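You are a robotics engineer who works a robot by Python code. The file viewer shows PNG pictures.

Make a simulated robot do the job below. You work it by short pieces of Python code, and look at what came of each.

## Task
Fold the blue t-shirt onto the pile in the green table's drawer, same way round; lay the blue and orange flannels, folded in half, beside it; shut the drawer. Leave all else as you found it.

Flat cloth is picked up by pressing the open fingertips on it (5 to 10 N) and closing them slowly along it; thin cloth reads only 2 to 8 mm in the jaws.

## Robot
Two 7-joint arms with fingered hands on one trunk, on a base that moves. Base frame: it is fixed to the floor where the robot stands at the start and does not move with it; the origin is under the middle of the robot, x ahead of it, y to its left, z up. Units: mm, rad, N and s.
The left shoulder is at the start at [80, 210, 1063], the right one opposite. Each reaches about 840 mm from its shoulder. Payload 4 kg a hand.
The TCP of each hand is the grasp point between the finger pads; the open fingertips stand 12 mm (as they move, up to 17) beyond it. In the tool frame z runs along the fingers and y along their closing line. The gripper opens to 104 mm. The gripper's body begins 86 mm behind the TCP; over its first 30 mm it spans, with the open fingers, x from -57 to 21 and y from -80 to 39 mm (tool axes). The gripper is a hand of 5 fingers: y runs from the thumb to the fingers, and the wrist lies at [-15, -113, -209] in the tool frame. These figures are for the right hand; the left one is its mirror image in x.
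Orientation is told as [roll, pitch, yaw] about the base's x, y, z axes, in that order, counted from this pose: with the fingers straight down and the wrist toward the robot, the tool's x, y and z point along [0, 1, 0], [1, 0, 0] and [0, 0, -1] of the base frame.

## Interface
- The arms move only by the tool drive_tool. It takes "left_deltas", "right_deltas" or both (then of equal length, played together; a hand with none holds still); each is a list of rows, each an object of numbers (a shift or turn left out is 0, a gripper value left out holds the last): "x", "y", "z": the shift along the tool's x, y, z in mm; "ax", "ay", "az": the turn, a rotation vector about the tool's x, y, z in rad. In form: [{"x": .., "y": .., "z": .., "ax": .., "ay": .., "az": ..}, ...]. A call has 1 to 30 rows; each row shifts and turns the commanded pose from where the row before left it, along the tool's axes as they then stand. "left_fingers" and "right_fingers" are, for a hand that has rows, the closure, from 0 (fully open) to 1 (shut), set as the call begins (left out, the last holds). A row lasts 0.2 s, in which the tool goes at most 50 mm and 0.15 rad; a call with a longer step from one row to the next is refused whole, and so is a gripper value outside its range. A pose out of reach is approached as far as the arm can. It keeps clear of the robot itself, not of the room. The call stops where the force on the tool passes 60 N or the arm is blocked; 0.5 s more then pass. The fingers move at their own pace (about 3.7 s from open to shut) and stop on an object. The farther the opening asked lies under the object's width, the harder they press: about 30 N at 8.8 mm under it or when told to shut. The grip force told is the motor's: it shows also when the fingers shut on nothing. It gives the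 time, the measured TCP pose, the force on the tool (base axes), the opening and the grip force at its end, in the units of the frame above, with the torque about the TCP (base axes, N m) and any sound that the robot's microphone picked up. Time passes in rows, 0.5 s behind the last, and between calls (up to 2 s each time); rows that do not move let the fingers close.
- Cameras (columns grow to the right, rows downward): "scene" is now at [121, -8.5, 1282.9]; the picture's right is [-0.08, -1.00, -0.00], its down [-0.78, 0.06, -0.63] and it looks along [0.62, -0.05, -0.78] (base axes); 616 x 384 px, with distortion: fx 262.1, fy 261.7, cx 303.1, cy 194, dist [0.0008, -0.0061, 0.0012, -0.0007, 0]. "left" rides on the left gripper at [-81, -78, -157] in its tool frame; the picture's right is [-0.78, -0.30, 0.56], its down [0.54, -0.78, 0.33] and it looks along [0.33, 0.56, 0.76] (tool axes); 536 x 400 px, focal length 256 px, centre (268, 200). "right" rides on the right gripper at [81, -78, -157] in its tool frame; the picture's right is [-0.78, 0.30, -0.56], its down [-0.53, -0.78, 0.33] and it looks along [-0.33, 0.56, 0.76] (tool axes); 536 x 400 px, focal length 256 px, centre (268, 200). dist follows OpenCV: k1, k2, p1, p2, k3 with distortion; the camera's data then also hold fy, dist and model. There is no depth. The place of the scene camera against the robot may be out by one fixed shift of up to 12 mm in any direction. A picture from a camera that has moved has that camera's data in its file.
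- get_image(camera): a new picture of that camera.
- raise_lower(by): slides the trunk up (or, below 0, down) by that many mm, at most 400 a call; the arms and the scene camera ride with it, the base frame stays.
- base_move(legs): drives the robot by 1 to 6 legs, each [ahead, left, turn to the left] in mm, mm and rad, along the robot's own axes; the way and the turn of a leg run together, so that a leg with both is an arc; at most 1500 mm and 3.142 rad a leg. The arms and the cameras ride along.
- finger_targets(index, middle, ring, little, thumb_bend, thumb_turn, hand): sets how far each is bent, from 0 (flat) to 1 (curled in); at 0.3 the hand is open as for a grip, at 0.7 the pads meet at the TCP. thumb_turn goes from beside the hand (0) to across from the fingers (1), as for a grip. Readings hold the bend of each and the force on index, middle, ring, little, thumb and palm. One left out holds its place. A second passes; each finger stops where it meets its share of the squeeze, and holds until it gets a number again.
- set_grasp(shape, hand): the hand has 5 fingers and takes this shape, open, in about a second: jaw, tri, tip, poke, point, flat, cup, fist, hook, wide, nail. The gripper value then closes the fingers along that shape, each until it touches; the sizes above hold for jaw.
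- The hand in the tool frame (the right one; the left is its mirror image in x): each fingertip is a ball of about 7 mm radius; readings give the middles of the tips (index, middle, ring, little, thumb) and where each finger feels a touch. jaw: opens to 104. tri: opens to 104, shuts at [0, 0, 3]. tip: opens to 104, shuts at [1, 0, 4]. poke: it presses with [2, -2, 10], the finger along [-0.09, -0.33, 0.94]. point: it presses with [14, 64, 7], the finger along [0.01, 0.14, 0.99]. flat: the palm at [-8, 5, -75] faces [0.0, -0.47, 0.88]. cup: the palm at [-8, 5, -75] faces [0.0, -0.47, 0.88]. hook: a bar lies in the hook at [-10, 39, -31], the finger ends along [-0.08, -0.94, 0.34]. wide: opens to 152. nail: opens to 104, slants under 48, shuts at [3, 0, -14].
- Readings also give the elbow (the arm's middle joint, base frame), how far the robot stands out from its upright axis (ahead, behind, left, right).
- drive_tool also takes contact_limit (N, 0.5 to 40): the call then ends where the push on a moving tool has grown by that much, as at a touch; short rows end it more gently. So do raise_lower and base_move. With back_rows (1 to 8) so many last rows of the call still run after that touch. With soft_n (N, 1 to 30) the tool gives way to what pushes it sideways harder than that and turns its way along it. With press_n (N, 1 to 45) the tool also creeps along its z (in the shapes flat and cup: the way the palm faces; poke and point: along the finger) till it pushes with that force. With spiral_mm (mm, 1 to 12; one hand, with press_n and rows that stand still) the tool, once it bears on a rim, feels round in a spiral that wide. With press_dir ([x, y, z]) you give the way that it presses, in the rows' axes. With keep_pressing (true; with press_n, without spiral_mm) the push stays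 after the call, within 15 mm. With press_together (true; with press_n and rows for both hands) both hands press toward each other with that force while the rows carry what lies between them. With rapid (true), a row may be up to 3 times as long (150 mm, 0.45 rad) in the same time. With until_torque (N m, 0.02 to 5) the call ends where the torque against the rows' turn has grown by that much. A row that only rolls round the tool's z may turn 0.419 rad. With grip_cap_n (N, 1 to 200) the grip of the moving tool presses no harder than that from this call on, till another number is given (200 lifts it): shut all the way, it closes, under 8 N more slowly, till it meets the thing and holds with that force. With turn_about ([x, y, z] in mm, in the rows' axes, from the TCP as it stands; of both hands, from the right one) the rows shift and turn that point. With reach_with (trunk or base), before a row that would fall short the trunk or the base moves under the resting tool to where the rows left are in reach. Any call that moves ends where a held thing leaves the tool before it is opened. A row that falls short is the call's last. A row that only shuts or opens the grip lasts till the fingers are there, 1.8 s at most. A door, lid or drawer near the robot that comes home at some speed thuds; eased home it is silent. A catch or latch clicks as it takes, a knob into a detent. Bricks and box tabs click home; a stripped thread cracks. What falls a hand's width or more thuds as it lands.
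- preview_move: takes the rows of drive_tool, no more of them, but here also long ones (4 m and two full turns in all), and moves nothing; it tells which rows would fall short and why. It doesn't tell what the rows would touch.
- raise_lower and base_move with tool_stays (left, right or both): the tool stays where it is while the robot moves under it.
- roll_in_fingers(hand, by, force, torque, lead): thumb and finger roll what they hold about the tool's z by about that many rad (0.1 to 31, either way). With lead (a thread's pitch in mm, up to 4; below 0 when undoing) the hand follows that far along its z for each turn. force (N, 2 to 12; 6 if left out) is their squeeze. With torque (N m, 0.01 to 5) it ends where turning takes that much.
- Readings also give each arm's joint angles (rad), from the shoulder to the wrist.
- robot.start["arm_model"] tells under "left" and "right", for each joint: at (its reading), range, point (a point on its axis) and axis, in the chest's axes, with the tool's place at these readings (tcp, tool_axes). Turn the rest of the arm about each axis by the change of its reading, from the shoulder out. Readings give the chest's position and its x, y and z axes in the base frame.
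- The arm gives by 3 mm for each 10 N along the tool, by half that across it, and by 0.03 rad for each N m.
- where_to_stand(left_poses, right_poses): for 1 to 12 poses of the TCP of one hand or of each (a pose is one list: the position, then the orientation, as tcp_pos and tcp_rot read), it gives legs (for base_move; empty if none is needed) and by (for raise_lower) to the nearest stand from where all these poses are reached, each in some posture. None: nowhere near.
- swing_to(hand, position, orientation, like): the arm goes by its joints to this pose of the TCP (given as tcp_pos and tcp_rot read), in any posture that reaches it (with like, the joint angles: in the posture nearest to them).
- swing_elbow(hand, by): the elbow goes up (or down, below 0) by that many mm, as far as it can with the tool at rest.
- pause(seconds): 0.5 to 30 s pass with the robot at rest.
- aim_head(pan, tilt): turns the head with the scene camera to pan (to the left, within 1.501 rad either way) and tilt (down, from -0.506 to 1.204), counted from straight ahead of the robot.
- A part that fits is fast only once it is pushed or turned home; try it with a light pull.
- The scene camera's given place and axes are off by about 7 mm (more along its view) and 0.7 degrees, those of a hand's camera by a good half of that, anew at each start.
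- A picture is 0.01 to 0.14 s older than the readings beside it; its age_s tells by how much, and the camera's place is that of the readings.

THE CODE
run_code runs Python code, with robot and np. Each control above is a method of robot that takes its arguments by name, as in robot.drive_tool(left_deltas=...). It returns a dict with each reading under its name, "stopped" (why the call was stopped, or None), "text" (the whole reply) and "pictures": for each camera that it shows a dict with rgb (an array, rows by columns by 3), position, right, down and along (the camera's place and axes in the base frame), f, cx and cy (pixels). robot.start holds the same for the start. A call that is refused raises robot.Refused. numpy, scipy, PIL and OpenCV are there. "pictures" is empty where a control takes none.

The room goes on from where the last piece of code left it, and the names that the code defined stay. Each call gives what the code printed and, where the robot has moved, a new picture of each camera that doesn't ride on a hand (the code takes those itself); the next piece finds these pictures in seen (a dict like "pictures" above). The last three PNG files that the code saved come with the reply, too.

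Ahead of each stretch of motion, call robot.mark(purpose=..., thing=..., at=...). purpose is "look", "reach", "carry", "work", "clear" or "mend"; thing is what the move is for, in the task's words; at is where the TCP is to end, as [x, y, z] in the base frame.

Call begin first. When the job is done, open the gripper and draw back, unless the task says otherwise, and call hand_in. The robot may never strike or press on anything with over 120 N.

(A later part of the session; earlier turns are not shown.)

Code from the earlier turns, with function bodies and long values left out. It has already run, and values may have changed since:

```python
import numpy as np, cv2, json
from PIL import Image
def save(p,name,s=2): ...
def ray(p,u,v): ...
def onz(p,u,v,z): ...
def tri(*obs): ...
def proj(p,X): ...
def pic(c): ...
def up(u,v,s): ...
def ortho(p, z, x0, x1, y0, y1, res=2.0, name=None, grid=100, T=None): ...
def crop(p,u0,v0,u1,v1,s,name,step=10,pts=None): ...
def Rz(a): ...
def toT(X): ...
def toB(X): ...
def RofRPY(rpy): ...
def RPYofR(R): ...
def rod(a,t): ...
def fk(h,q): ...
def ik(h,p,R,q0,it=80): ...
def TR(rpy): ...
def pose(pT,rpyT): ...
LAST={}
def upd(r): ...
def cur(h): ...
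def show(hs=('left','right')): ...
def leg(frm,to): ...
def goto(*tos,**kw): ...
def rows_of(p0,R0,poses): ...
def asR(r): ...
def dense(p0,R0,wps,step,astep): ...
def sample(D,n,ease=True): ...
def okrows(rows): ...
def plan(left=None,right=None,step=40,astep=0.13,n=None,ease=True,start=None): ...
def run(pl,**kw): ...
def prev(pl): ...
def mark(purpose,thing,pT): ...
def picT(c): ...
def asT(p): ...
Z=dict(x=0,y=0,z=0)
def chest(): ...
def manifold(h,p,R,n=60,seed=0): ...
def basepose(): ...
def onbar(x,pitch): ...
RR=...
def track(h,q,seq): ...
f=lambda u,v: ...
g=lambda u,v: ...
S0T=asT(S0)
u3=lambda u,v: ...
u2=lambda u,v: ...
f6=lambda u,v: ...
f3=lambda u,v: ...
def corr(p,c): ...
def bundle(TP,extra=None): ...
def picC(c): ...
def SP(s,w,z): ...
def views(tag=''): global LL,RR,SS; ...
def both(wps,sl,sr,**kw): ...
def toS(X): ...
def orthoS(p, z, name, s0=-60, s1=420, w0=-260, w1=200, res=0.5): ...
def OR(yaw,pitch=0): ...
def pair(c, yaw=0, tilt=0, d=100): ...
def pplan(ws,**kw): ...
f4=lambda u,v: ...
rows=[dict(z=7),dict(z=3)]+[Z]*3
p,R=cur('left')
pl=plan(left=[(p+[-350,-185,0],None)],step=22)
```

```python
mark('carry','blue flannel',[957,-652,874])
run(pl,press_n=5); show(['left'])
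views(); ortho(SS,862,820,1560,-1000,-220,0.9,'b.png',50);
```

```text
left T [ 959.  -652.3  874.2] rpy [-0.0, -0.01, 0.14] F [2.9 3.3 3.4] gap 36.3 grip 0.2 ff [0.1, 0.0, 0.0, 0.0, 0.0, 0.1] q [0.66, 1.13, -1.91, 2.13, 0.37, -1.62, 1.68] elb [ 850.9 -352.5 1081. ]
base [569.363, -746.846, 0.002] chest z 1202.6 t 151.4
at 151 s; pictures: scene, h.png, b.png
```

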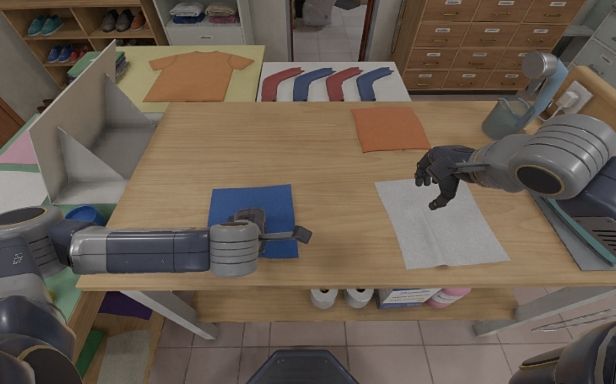

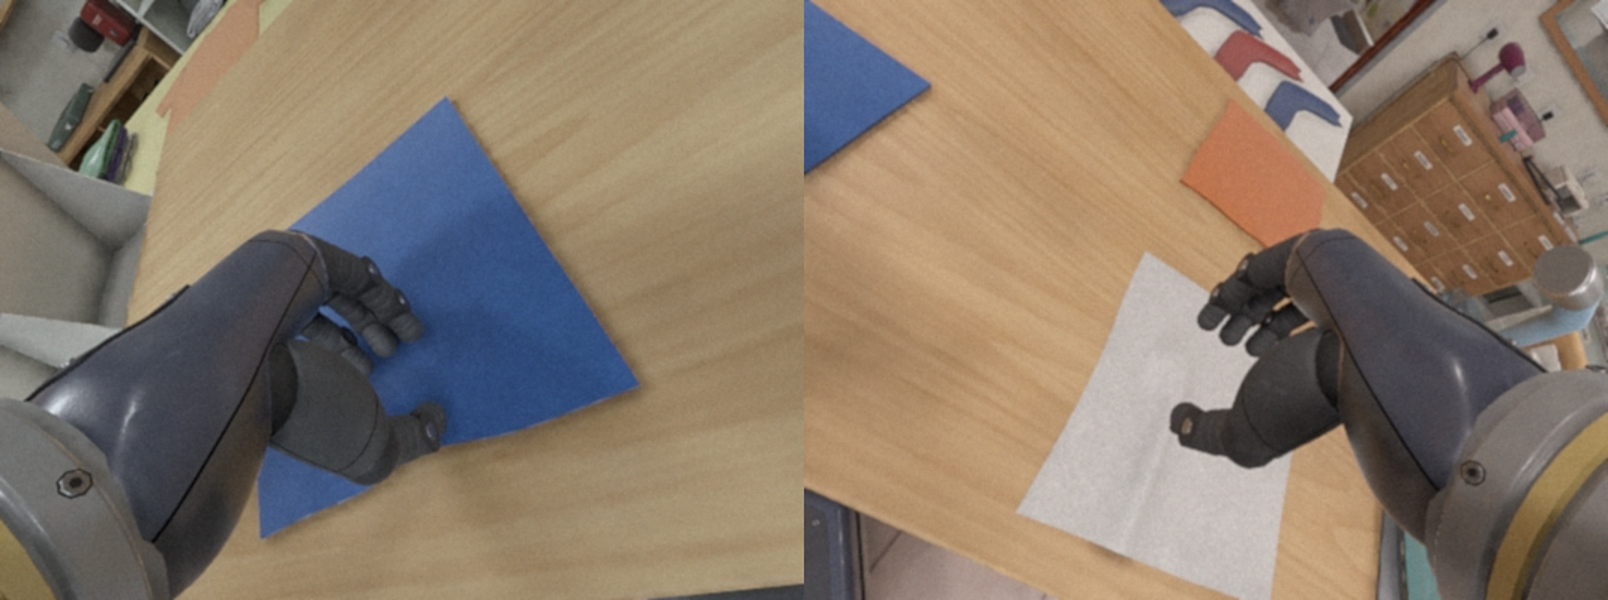

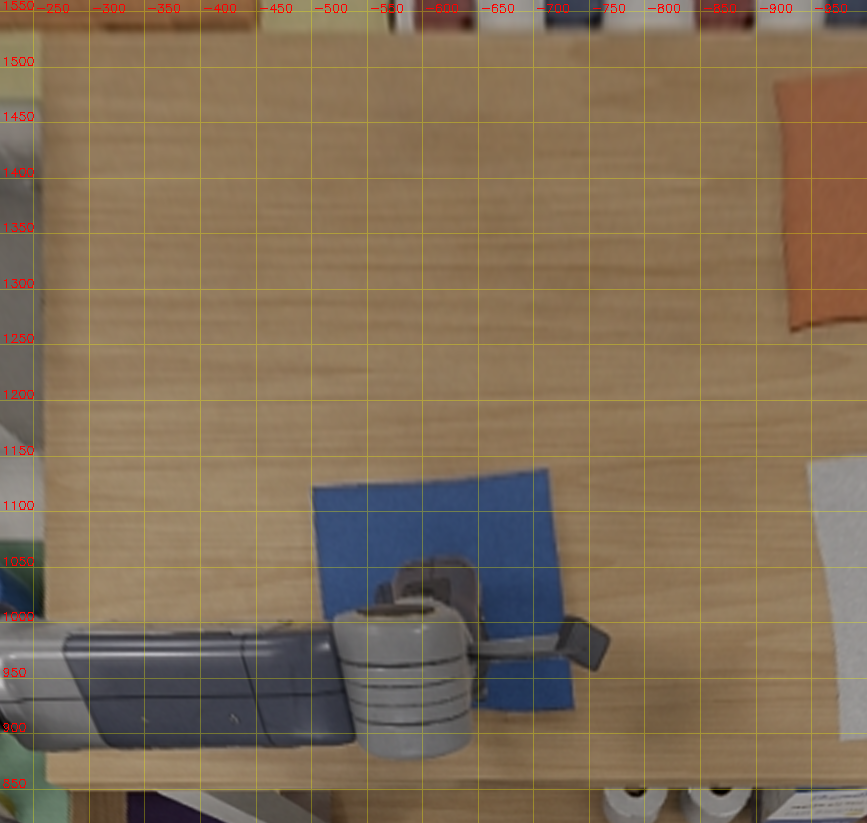

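```python
cs=np.array([onz(LL,297.5,64.5,862),onz(LL,426,256,862),onz(LL,174,359,862)]);print(cs)
cen=np.array([1020,-618,0.]);yw=0.095
a=pair(cen+[0,0,925],yw,0,110)
mark('reach','blue flannel',a[0][0]-[0,0,50])
p,R=cur('left')
wl=[(p+[0,0,25],R),([962,-630,930],OR(-0.6)),a[0]]
wr=[([1050,-800,990],OR(0.9)),a[1]]
pl=plan(left=wl,right=wr,step=34,astep=.13); prev(pl)
run(pl,left_fingers=0.58,right_fingers=0.58); show()
views()
ims=[ortho(q,862,880,1180,-770,-470,0.5,None,50) for q in (SS,LL,RR)]; Image.fromarray(np.hstack(ims)).save('b.png')
```

```text
[[1139.1 -713.7  862. ]
 [ 922.9 -738.   862. ]
 [ 903.8 -522.   862. ]]
15 rows: every row is in reach
left fingertips at the last pose, as now bent (base frame): [[833.0, -807.0, 920.0], [850.0, -809.0, 920.0], [867.0, -804.0, 923.0], [881.0, -808.0, 934.0], [843.0, -760.0, 921.0]]
right fingertips at the last pose, as now bent (base frame): [[947.0, -762.0, 920.0], [964.0, -764.0, 920.0], [981.0, -765.0, 924.0], [995.0, -764.0, 936.0], [948.0, -818.0, 921.0]]
left T [ 964.7 -622.8  922.7] rpy [-0.01, 0.0, -1.48] F [0.5 0.9 0. ] gap 43.5 grip 0.1 ff [0.0, 0.1, 0.0, 0.0, 0.0, 0.0] q [1.01, 1.48, -1.76, 1.85, 1.89, -0.92, -0.81] elb [ 788.8 -272.1 1178. ]
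right T [1074.5 -611.4  924.5] rpy [-0.0, 0.0, 1.67] F [-1.1  1.2  0.7] gap 43.7 grip 0.1 ff [0.0, 0.0, 0.0, 0.0, 0.0, 0.0] q [0.0, 1.29, -1.31, 0.98, 1.65, -1.15, -0.82] elb [ 934.2 -975.5 1113. ]
base [570.56, -745.008, 0.002] chest z 1201.1 t 155.6
at 156 s; pictures: scene, h.png, b.png
```

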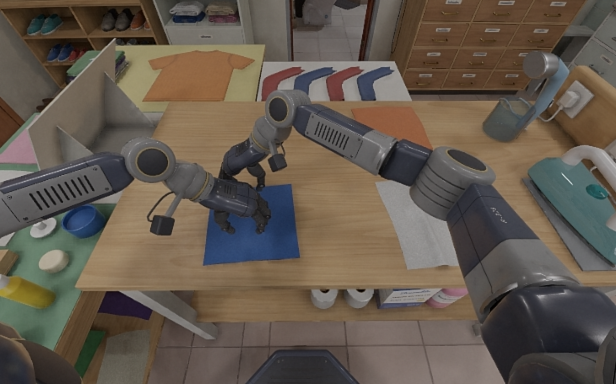

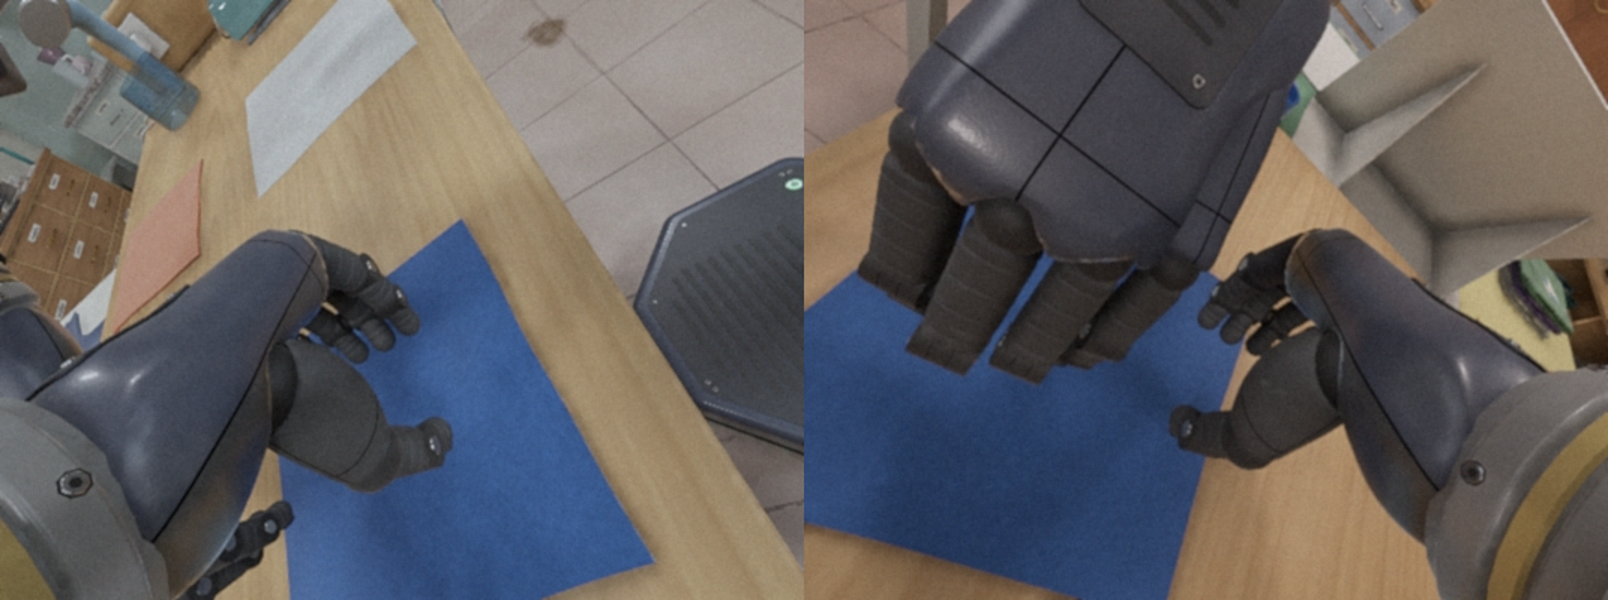

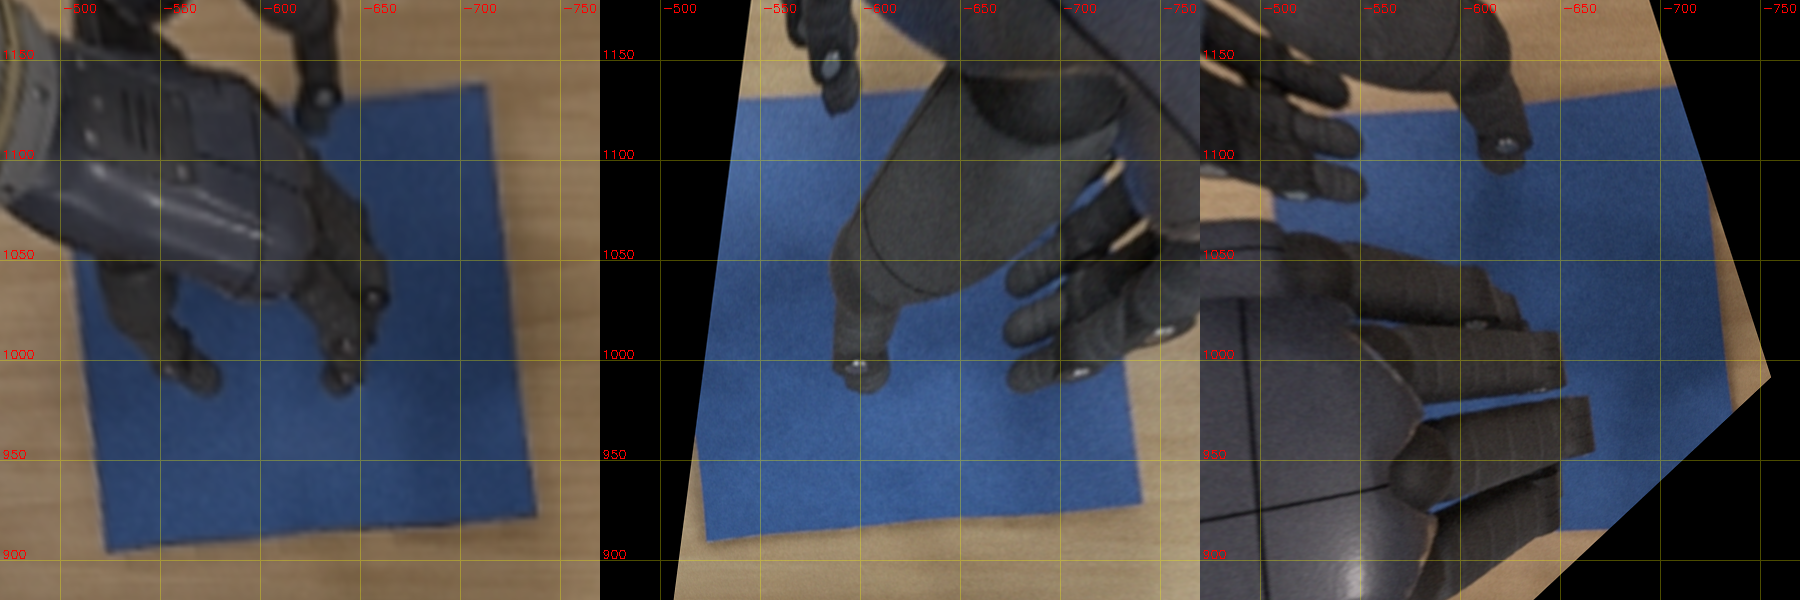

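```python
def pairD(d):
    def f(ws,**kw):
        P=[pair(w[0],w[1],w[2],d) for w in ws]; return plan(left=[p[0] for p in P],right=[p[1] for p in P],**kw)
    return f
fplan=pairD(112)
cen=np.array([1019,-619.3,0.]);yw=0.109
def pinch2(n=9,F=7):
    rows=[dict(z=7),dict(z=3)]+[Z]*4
    upd(robot.drive_tool(left_deltas=rows,right_deltas=rows,press_n=F)); show()
    rows=[Z]*n
    upd(robot.drive_tool(left_deltas=rows,right_deltas=rows,left_fingers=1,right_fingers=1,press_n=F)); show(); print(LAST['left_fingertips'],LAST['right_fingertips'])
run(fplan([(cen+[0,0,887],yw,0)],step=16))
pinch2()
views()
ims=[ortho(q,862,880,1180,-770,-470,0.5,None,50) for q in (SS,LL,RR)]; Image.fromarray(np.hstack(ims)).save('b.png')
```

```text
left T [ 962.9 -625.7  874.8] rpy [0.0, -0.0, -1.46] F [-0.5  0.8  6.9] gap 42.6 grip 0.0 ff [0.0, 0.0, 0.0, 0.1, 0.1, 0.1] q [1.0, 1.39, -1.88, 1.81, 1.79, -0.82, -0.84] elb [ 789.5 -276.  1153. ]
right T [1075.  -612.2  875.2] rpy [-0.0, -0.0, 1.67] F [-0.7 -0.9  8.2] gap 42.9 grip 0.1 ff [0.1, 0.1, 0.1, 0.0, 0.0, 0.0] q [-0.02, 1.2, -1.31, 0.92, 1.62, -1.09, -0.92] elb [ 925.1 -970.  1087. ]
base [569.019, -745.485, 0.002] chest z 1201.4 t 158.7
left T [ 963.5 -626.   876. ] rpy [0.0, 0.0, -1.46] F [1.1 0.2 7.6] gap 0.0 grip 30.3 ff [0.0, 0.0, 0.0, 0.0, 0.1, 0.0] q [1.0, 1.39, -1.87, 1.81, 1.79, -0.82, -0.82] elb [ 790.7 -276.8 1154. ]
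right T [1073.2 -611.5  876.3] rpy [0.0, -0.01, 1.68] F [-3.3  2.1  7.9] gap 0.0 grip 30.1 ff [0.1, 0.0, 0.0, 0.0, 0.1, 0.0] q [-0.01, 1.2, -1.31, 0.92, 1.62, -1.09, -0.92] elb [ 925.3 -971.  1087. ]
base [568.608, -745.457, 0.002] chest z 1201.3 t 162.7
[[-5.5, 1.6, 3.7], [8.3, 3.0, 4.9], [27.7, 0.1, 2.0], [41.6, 2.5, -12.7], [0.0, -12.1, 3.1]] [[5.7, 2.2, 3.8], [-11.0, 1.7, 5.0], [-27.9, -0.3, -0.3], [-41.8, 2.0, -13.1], [1.4, -13.8, 3.2]]
at 163 s; pictures: scene, h.png, b.png
```

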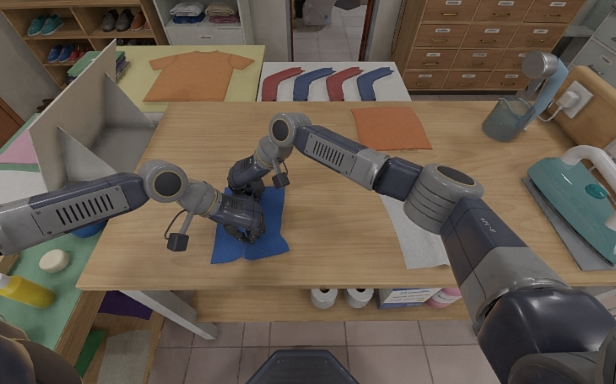

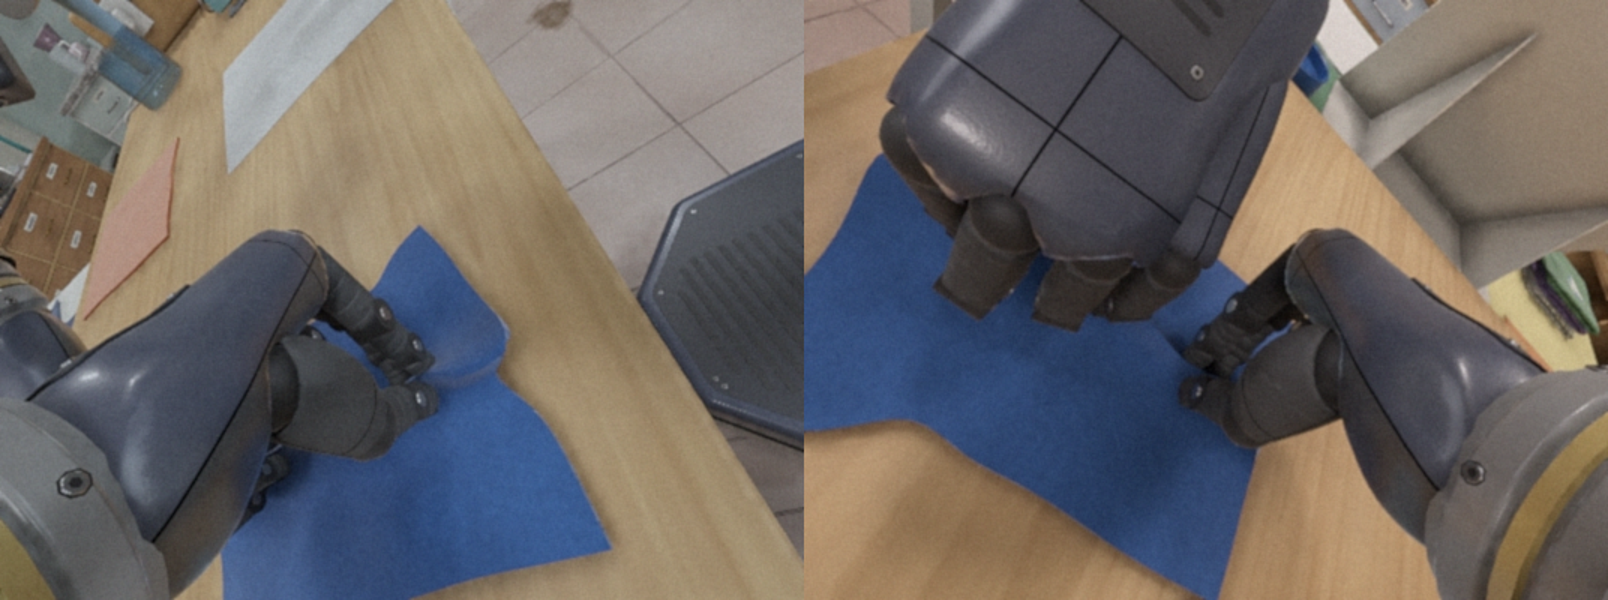

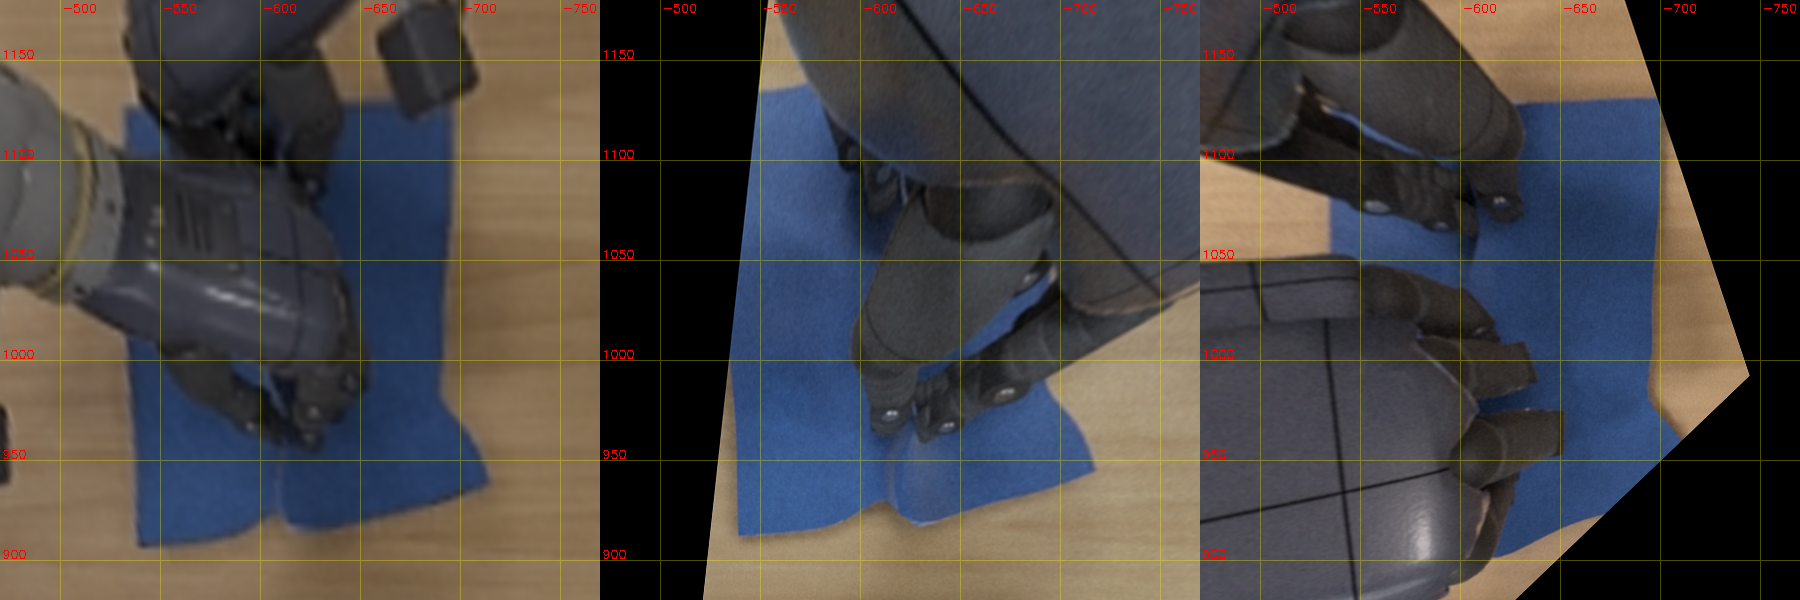

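```python
c0=(cur('left')[0]+cur('right')[0])/2
mark('carry','blue flannel',c0+[0,0,130])
pl=fplan([(c0+[0,0,20],yw,0),(c0+[-5,-10,95],yw,-.05),(c0+[-15,-30,135],0.05,-0.25)],step=16,astep=.06); prev(pl)
run(pl); show()
views(); crop(SS,170,110,370,290,6,'a.png',10)
```

```text
11 rows: every row is in reach
left fingertips at the last pose, as now bent (base frame): [[812.0, -807.0, 1005.0], [826.0, -810.0, 1003.0], [846.0, -810.0, 1008.0], [860.0, -817.0, 1021.0], [820.0, -795.0, 1009.0]]
right fingertips at the last pose, as now bent (base frame): [[926.0, -819.0, 1003.0], [942.0, -821.0, 1003.0], [959.0, -826.0, 1007.0], [973.0, -829.0, 1020.0], [929.0, -835.0, 1001.0]]
left T [ 947.6 -651.5 1009.3] rpy [0.0, 0.25, -1.52] F [ 2.9  0.3 -0.9] gap 0.0 grip 30.2 ff [0.1, 0.0, 0.1, 0.0, 0.1, 0.0] q [0.77, 1.77, -1.56, 1.9, 1.92, -1.16, -0.44] elb [ 843.2 -315.2 1259. ]
right T [1061.2 -647.1 1007.7] rpy [-0.0, -0.24, 1.62] F [-2.8  2.2  0.3] gap 0.0 grip 30.0 ff [0.0, 0.0, 0.1, 0.1, 0.1, 0.0] q [0.25, 1.24, -1.16, 1.28, 1.71, -1.16, -0.77] elb [  915.7 -1042.8  1097. ]
base [570.682, -745.697, 0.002] chest z 1201.5 t 165.4
at 166 s; pictures: scene, h.png, a.png
```

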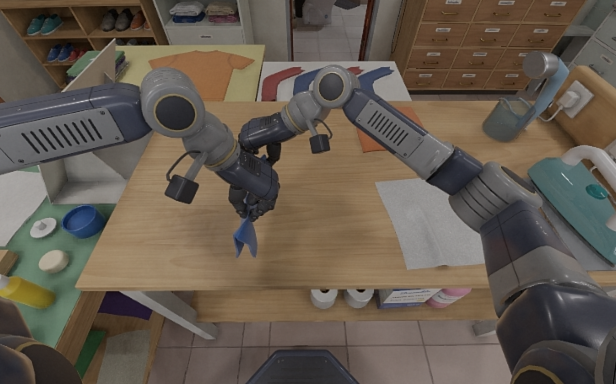

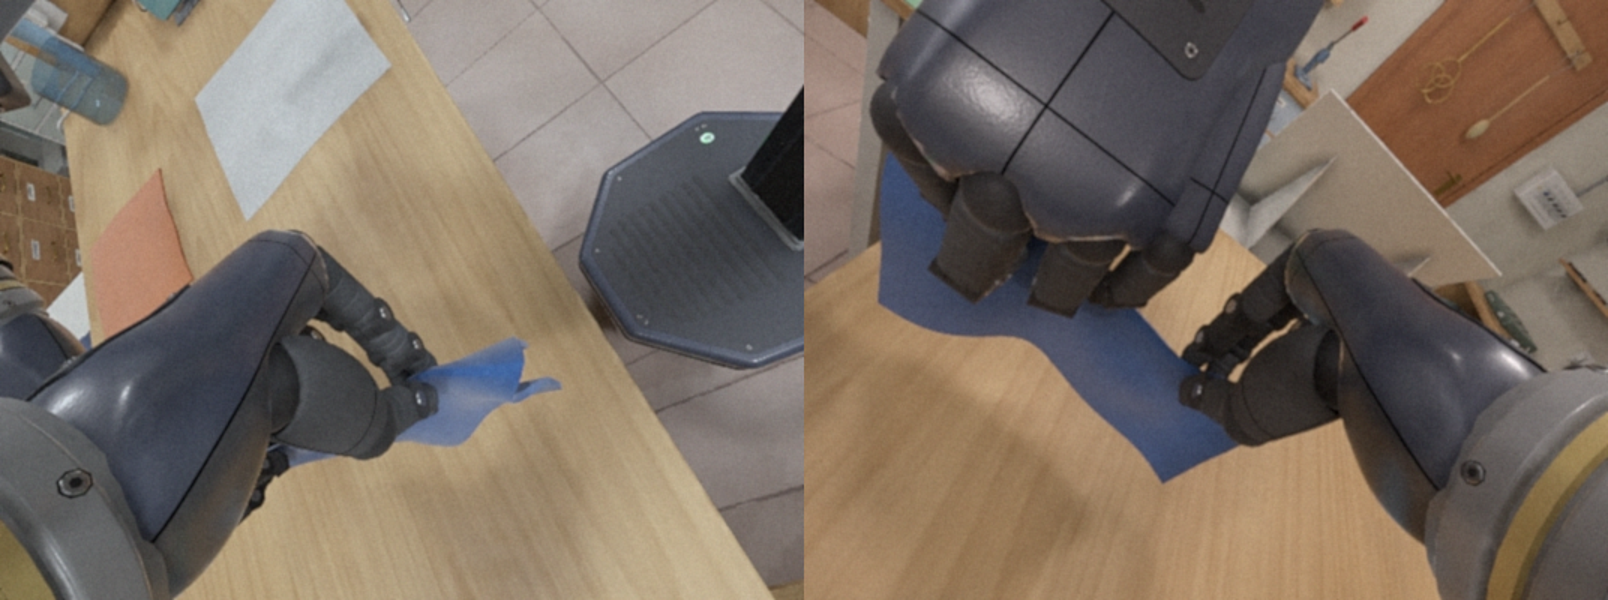

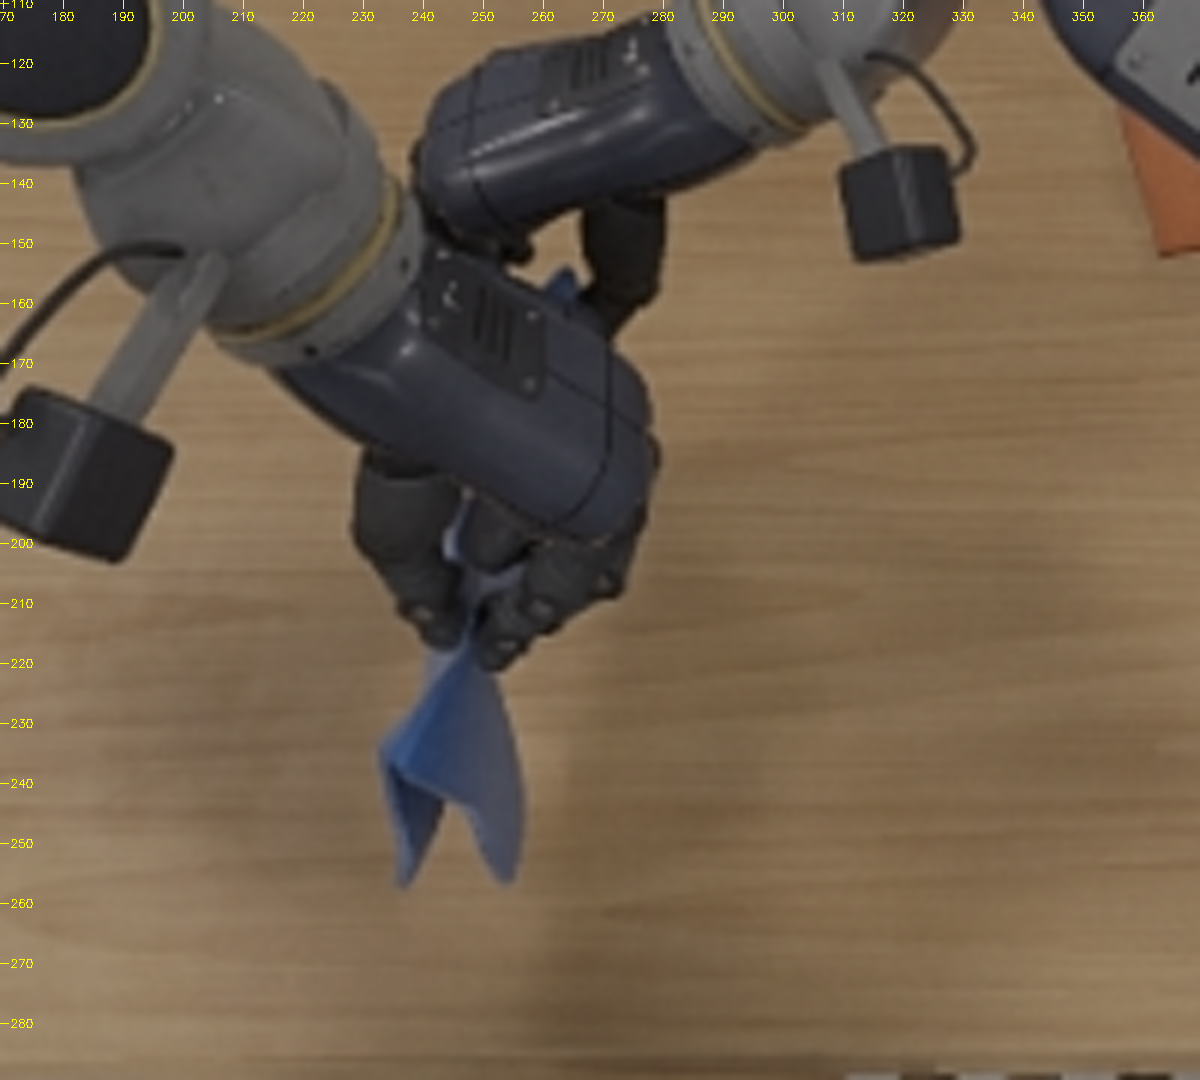

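```python
print('cabinet foot',onz(S0T,52,321,0),onz(S0T,159,153,0))
mark('carry','blue flannel',[448,115,760])
goto((240,-740,0),(22,-500,0),(22,50,0))
upd(robot.aim_head(pan=0.1,tilt=1.1))
upd(robot.raise_lower(by=-70)); show()
views(); crop(SS,170,90,410,290,5,'a.png',10)
```

```text
cabinet foot [ 299.2 1177.5    0. ] [1423.1 1186.4    0. ]
left T [402.2 135.4 939. ] rpy [0.0, 0.25, -1.53] F [ 1.4  0.7 -0.9] gap 0.0 grip 29.9 ff [0.0, 0.0, 0.0, 0.0, 0.1, 0.0] q [0.77, 1.66, -1.48, 1.9, 1.83, -1.26, -0.41] elb [ 304.8  473.7 1157. ]
right T [515.2 138.6 938.1] rpy [-0.0, -0.24, 1.61] F [-2.2  0.8  0.6] gap 0.0 grip 30.1 ff [0.0, 0.0, 0.0, 0.1, 0.0, 0.1] q [0.25, 1.24, -1.16, 1.28, 1.71, -1.16, -0.77] elb [ 367.6 -256.6 1027. ]
base [24.568, 43.473, -0.005] chest z 1132.9 t 176.6
at 177 s; pictures: scene, h.png, a.png
```

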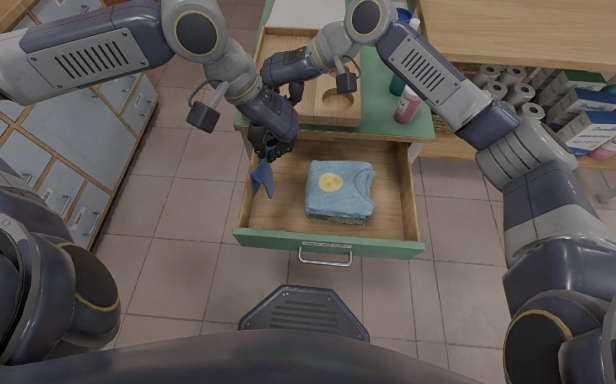

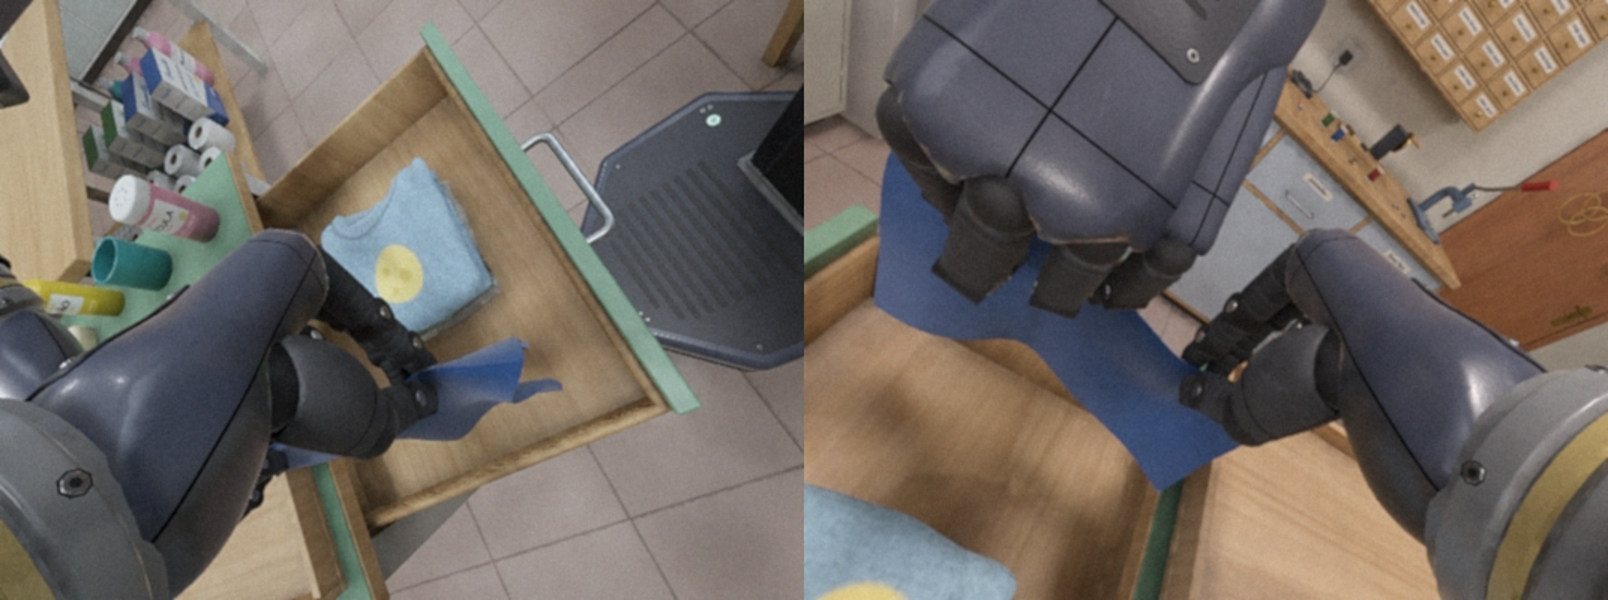

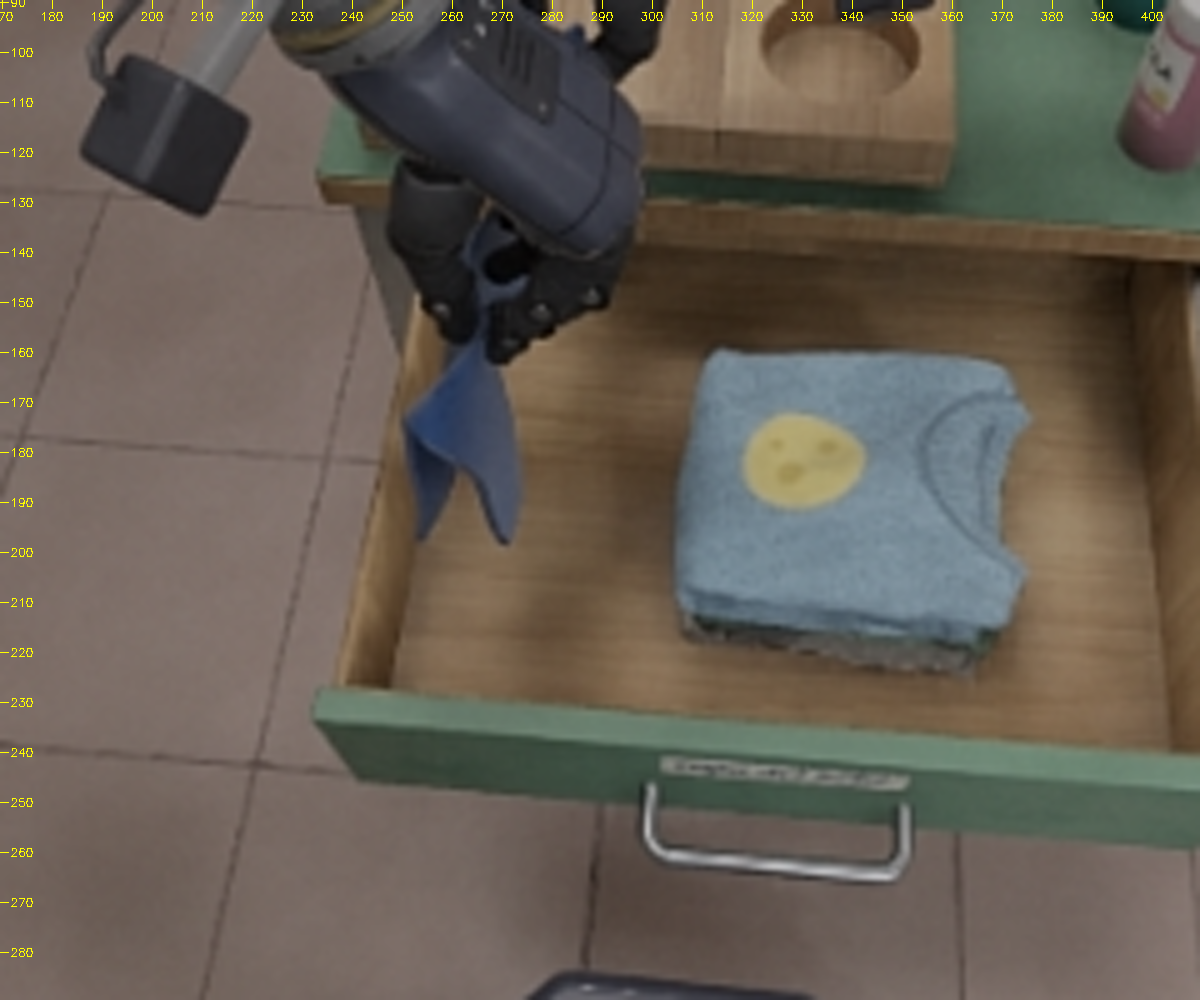

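```python
h=lambda u,v:((u+.5)/1.5-.5,(v+.5)/1.5-.5); hr=lambda u,v:((u-804+.5)/1.5-.5,(v+.5)/1.5-.5)
for nm,o in dict(outerN=[(SS,253.5,198),(LL,*h(562,389))],innerN=[(SS,271,198.5),(LL,*h(526,343)),(RR,*hr(875,300))],crestN=[(SS,251,175),(LL,*h(514,400))],
   spot=[(SS,327.5,184),(LL,*h(405,283))],pileNL=[(SS,305.5,208),(LL,*h(494,284))],frontL=[(SS,233.5,227.5),(LL,*h(678,414))],frontL2=[(SS,232,233),(LL,*h(700,406))],
   wallL=[(SS,238,227),(LL,*h(668,409))]).items():
    X,e=tri(*o);print(nm,X,e)
print('innerF',[ (lambda o,d:o+d*(z-o[2])/d[2])(*ray(RR,*hr(1158,492))) for z in (830,840,850)])
print('floor L',onz(SS,248,226,699),onz(SS,253,190,699),onz(LL,*h(650,395),699))
print('table edge',onz(SS,300,129,808),onz(SS,400,135.5,808))
```

```text
outerN [359.1 176.  829.7] [1.6, 1.6]
innerN [360.3 137.6 834.9] [2.4, 4.7, 2.9]
crestN [372.4 170.1 906.2] [1.9, 1.9]
spot [458.4  12.4 744. ] [2.6, 2.6]
pileNL [377.   65.5 753.7] [1.2, 1.2]
frontL [306.3 222.6 774.4] [0.9, 0.9]
frontL2 [292.2 222.4 777.2] [0.9, 0.9]
wallL [310.3 216.7 766.8] [1.0, 1.0]
innerF [array([561.8, 114.4, 830. ]), array([556.5, 110.3, 840. ]), array([551.3, 106.2, 850. ])]
floor L [338.3 210.3 699. ] [443.8 215.9 699. ] [313.1 211.5 699. ]
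table edge [578.3  96.4 808. ] [ 579.9 -163.   808. ]
at 177 s; pictures: none, as the robot has not moved
```

```python
def fp(ws,d=113,**kw):
    # (centre, yaw, tilt of left, tilt of right)
    return plan(left=[pair(w[0],w[1],w[2],d)[0] for w in ws],right=[pair(w[0],w[1],w[3],d)[1] for w in ws],**kw)
w1=[([451,148,865],0.06,-.3,-.4),([450,190,815],0.06,-.35,-.58)]
w2=[([450,190,801],0.05,-.35,-.58),([450,160,796],0.03,-.35,-.5),([450,132,780],0.01,-.25,-.3),([450,110,756],0,-.2,-.05)]
prev(fp(w1+w2,step=25))
run(fp(w1,step=16,astep=.06)); show()
views(); crop(SS,190,110,390,280,6,'a.png',10)
```

```text
12 rows: every row is in reach
left fingertips at the last pose, as now bent (base frame): [[401.0, 38.0, 751.0], [414.0, 36.0, 750.0], [434.0, 34.0, 755.0], [447.0, 27.0, 768.0], [409.0, 51.0, 755.0]]
right fingertips at the last pose, as now bent (base frame): [[512.0, 24.0, 751.0], [529.0, 21.0, 749.0], [546.0, 15.0, 755.0], [560.0, 14.0, 768.0], [515.0, 6.0, 751.0]]
left T [393.2 186.3 814.9] rpy [-0.0, 0.35, -1.51] F [ 0.   0.5 -1.6] gap 0.0 grip 30.0 ff [0.1, 0.0, 0.0, 0.0, 0.0, 0.0] q [0.86, 1.47, -1.82, 1.91, 1.53, -1.1, -0.48] elb [ 283.4  491.2 1109. ]
right T [506.6 193.6 814.1] rpy [-0.0, -0.58, 1.63] F [-2.9  1.3  1.4] gap 0.0 grip 29.8 ff [0.0, 0.1, 0.0, 0.0, 0.1, 0.1] q [0.15, 0.83, -1.06, 1.04, 1.86, -0.97, -1.36] elb [ 309.8 -217.1  923. ]
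base [24.515, 43.769, -0.005] chest z 1132.9 t 179.4
at 180 s; pictures: scene, h.png, a.png
```

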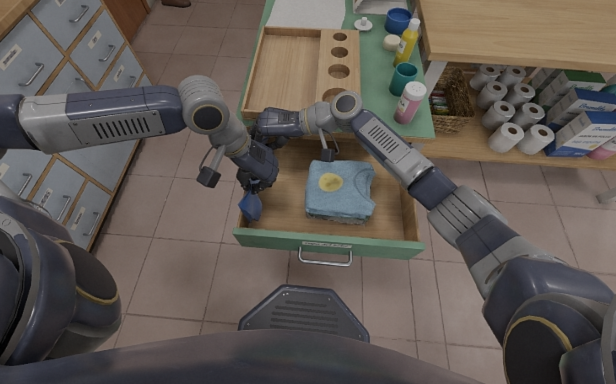

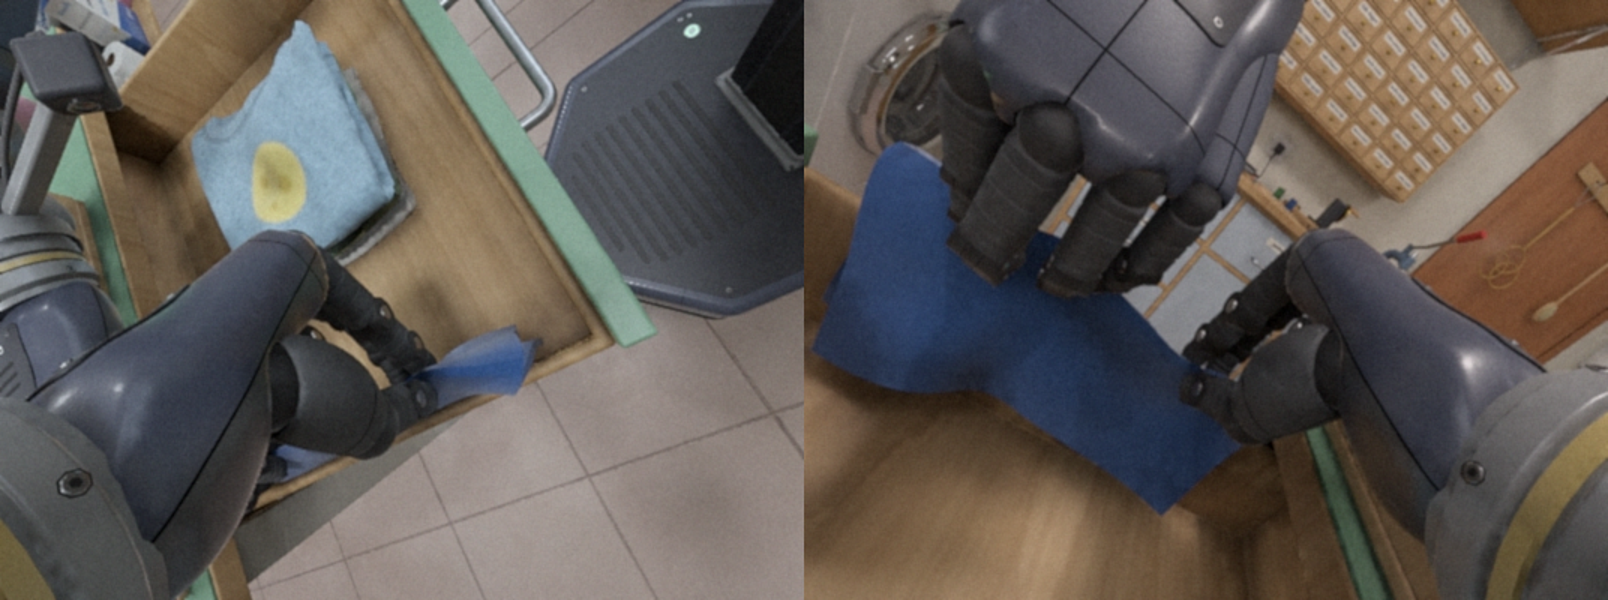

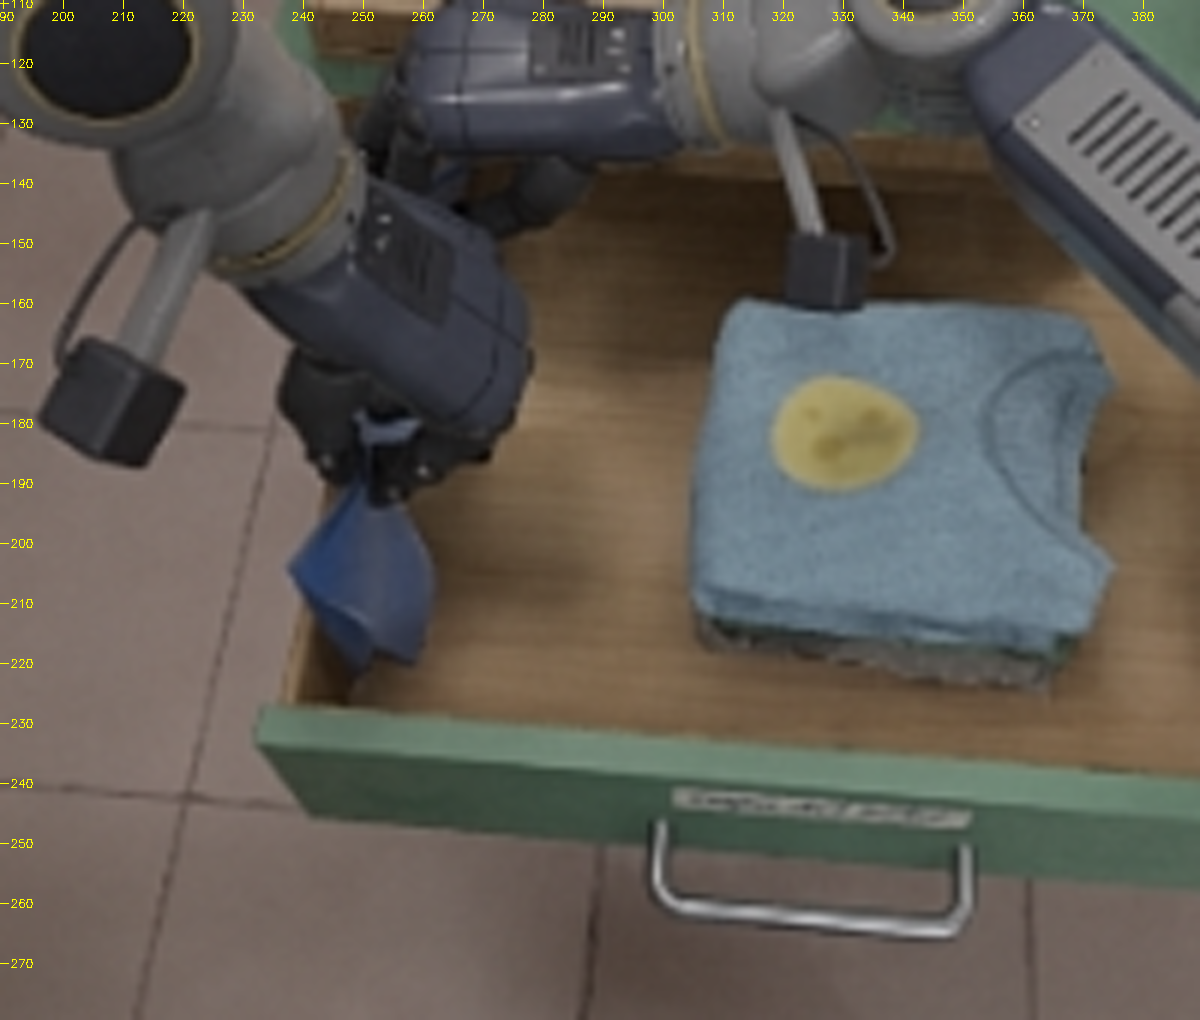

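```python
print(tri((SS,258.5,220),(LL,*h(515,326)),(RR,*hr(812,351))))
print(tri((SS,249,222),(LL,*h(542,342))))
print('innerF',[onz(RR,*hr(1164,514),z) for z in (705,712,720)])
print('innerM',[onz(RR,*hr(905,390),z) for z in (705,712)],[onz(RR,*hr(985,392),z) for z in (705,712)])
print('floor/wall line',onz(RR,*hr(1200,512),699),onz(RR,*hr(1040,430),699),onz(RR,*hr(830,368),699))
crop(RR,0,150,330,400,4,'a.png',20);
```

```text
(array([352.7, 182.8, 712.4]), [0.6, 3.5, 3.2])
(array([343.2, 203.2, 720.1]), [1.8, 1.8])
innerF [array([557.1, 192.5, 705. ]), array([552.6, 186.7, 712. ]), array([547.4, 180.1, 720. ])]
innerM [array([389.8, 190.1, 705. ]), array([391.2, 184.4, 712. ])] [array([422.1, 212.8, 705. ]), array([422.3, 206.3, 712. ])]
floor/wall line [591.8 212.2 699. ] [462.3 212.  699. ] [356.5 187.5 699. ]
at 180 s; pictures: a.png
```

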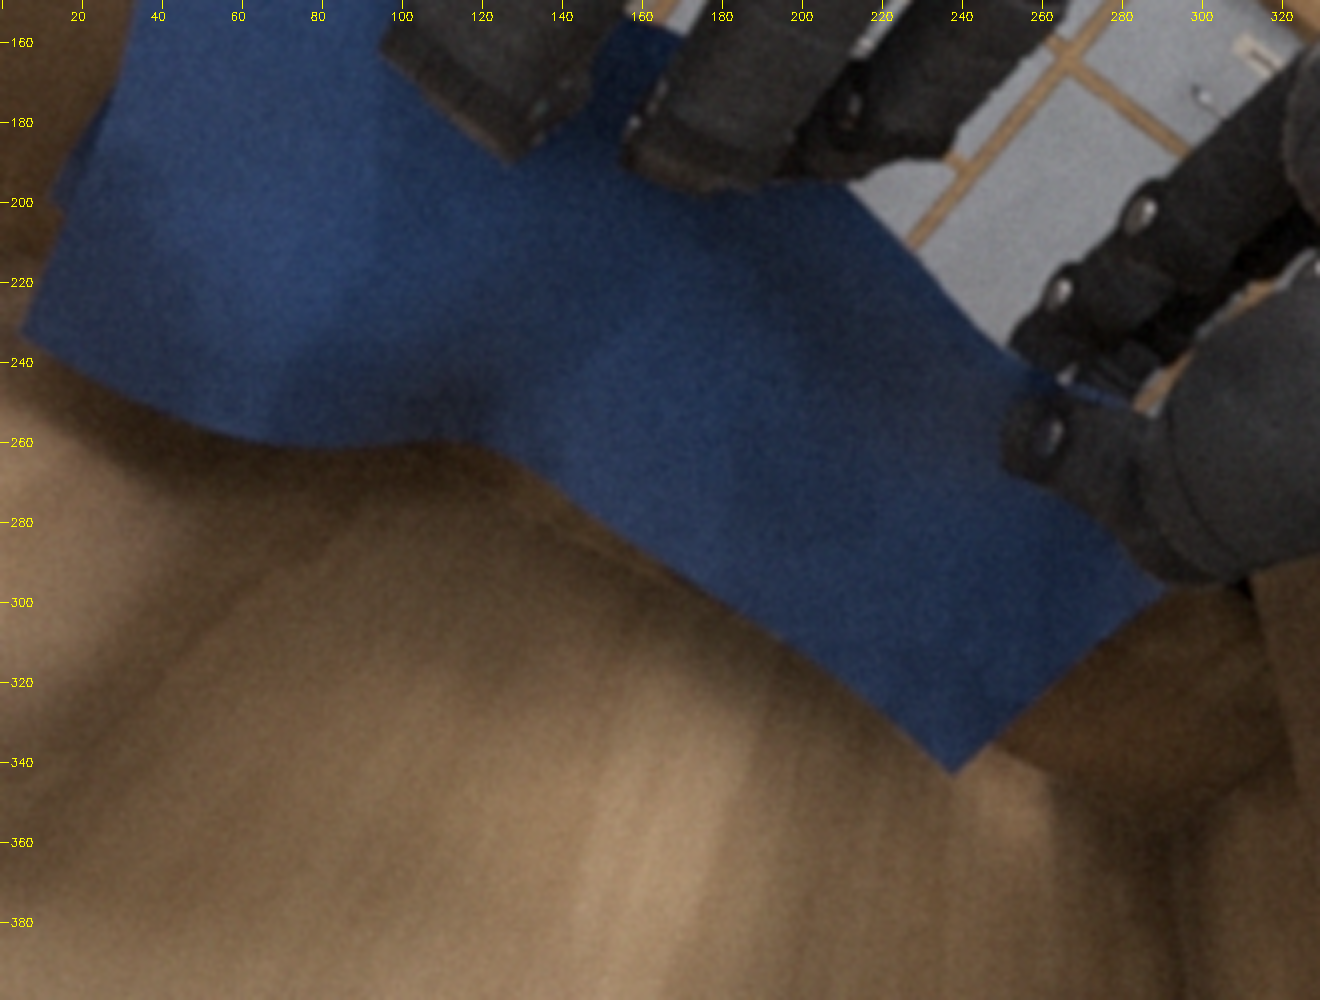

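```python
w2=[([450,191,801],0.05,-.35,-.58),([450,160,795],0.03,-.35,-.5),([450,130,779],0.01,-.3,-.3),([450,107,756],0,-.25,-.05)]
run(fp(w2,step=9,astep=.05)); show()
views(); crop(SS,190,110,390,280,6,'a.png',10)
```

```text
left T [394.  106.9 755.2] rpy [-0.0, 0.26, -1.57] F [ 1.5 -0.8 -0.8] gap 0.0 grip 30.7 ff [0.1, 0.0, 0.0, 0.0, 0.0, 0.0] q [0.65, 1.3, -1.91, 1.77, 1.39, -0.94, -0.42] elb [ 323.3  443.5 1060. ]
right T [506.8 107.1 755.8] rpy [0.0, -0.05, 1.57] F [-0.7  0.8  1.1] gap 0.0 grip 30.2 ff [0.1, 0.1, 0.0, 0.0, 0.1, 0.0] q [0.27, 0.99, -1.37, 1.18, 1.48, -1.02, -0.88] elb [ 333.7 -254.5  965. ]
base [24.684, 43.392, -0.005] chest z 1132.9 t 183.1
at 183 s; pictures: scene, h.png, a.png
```

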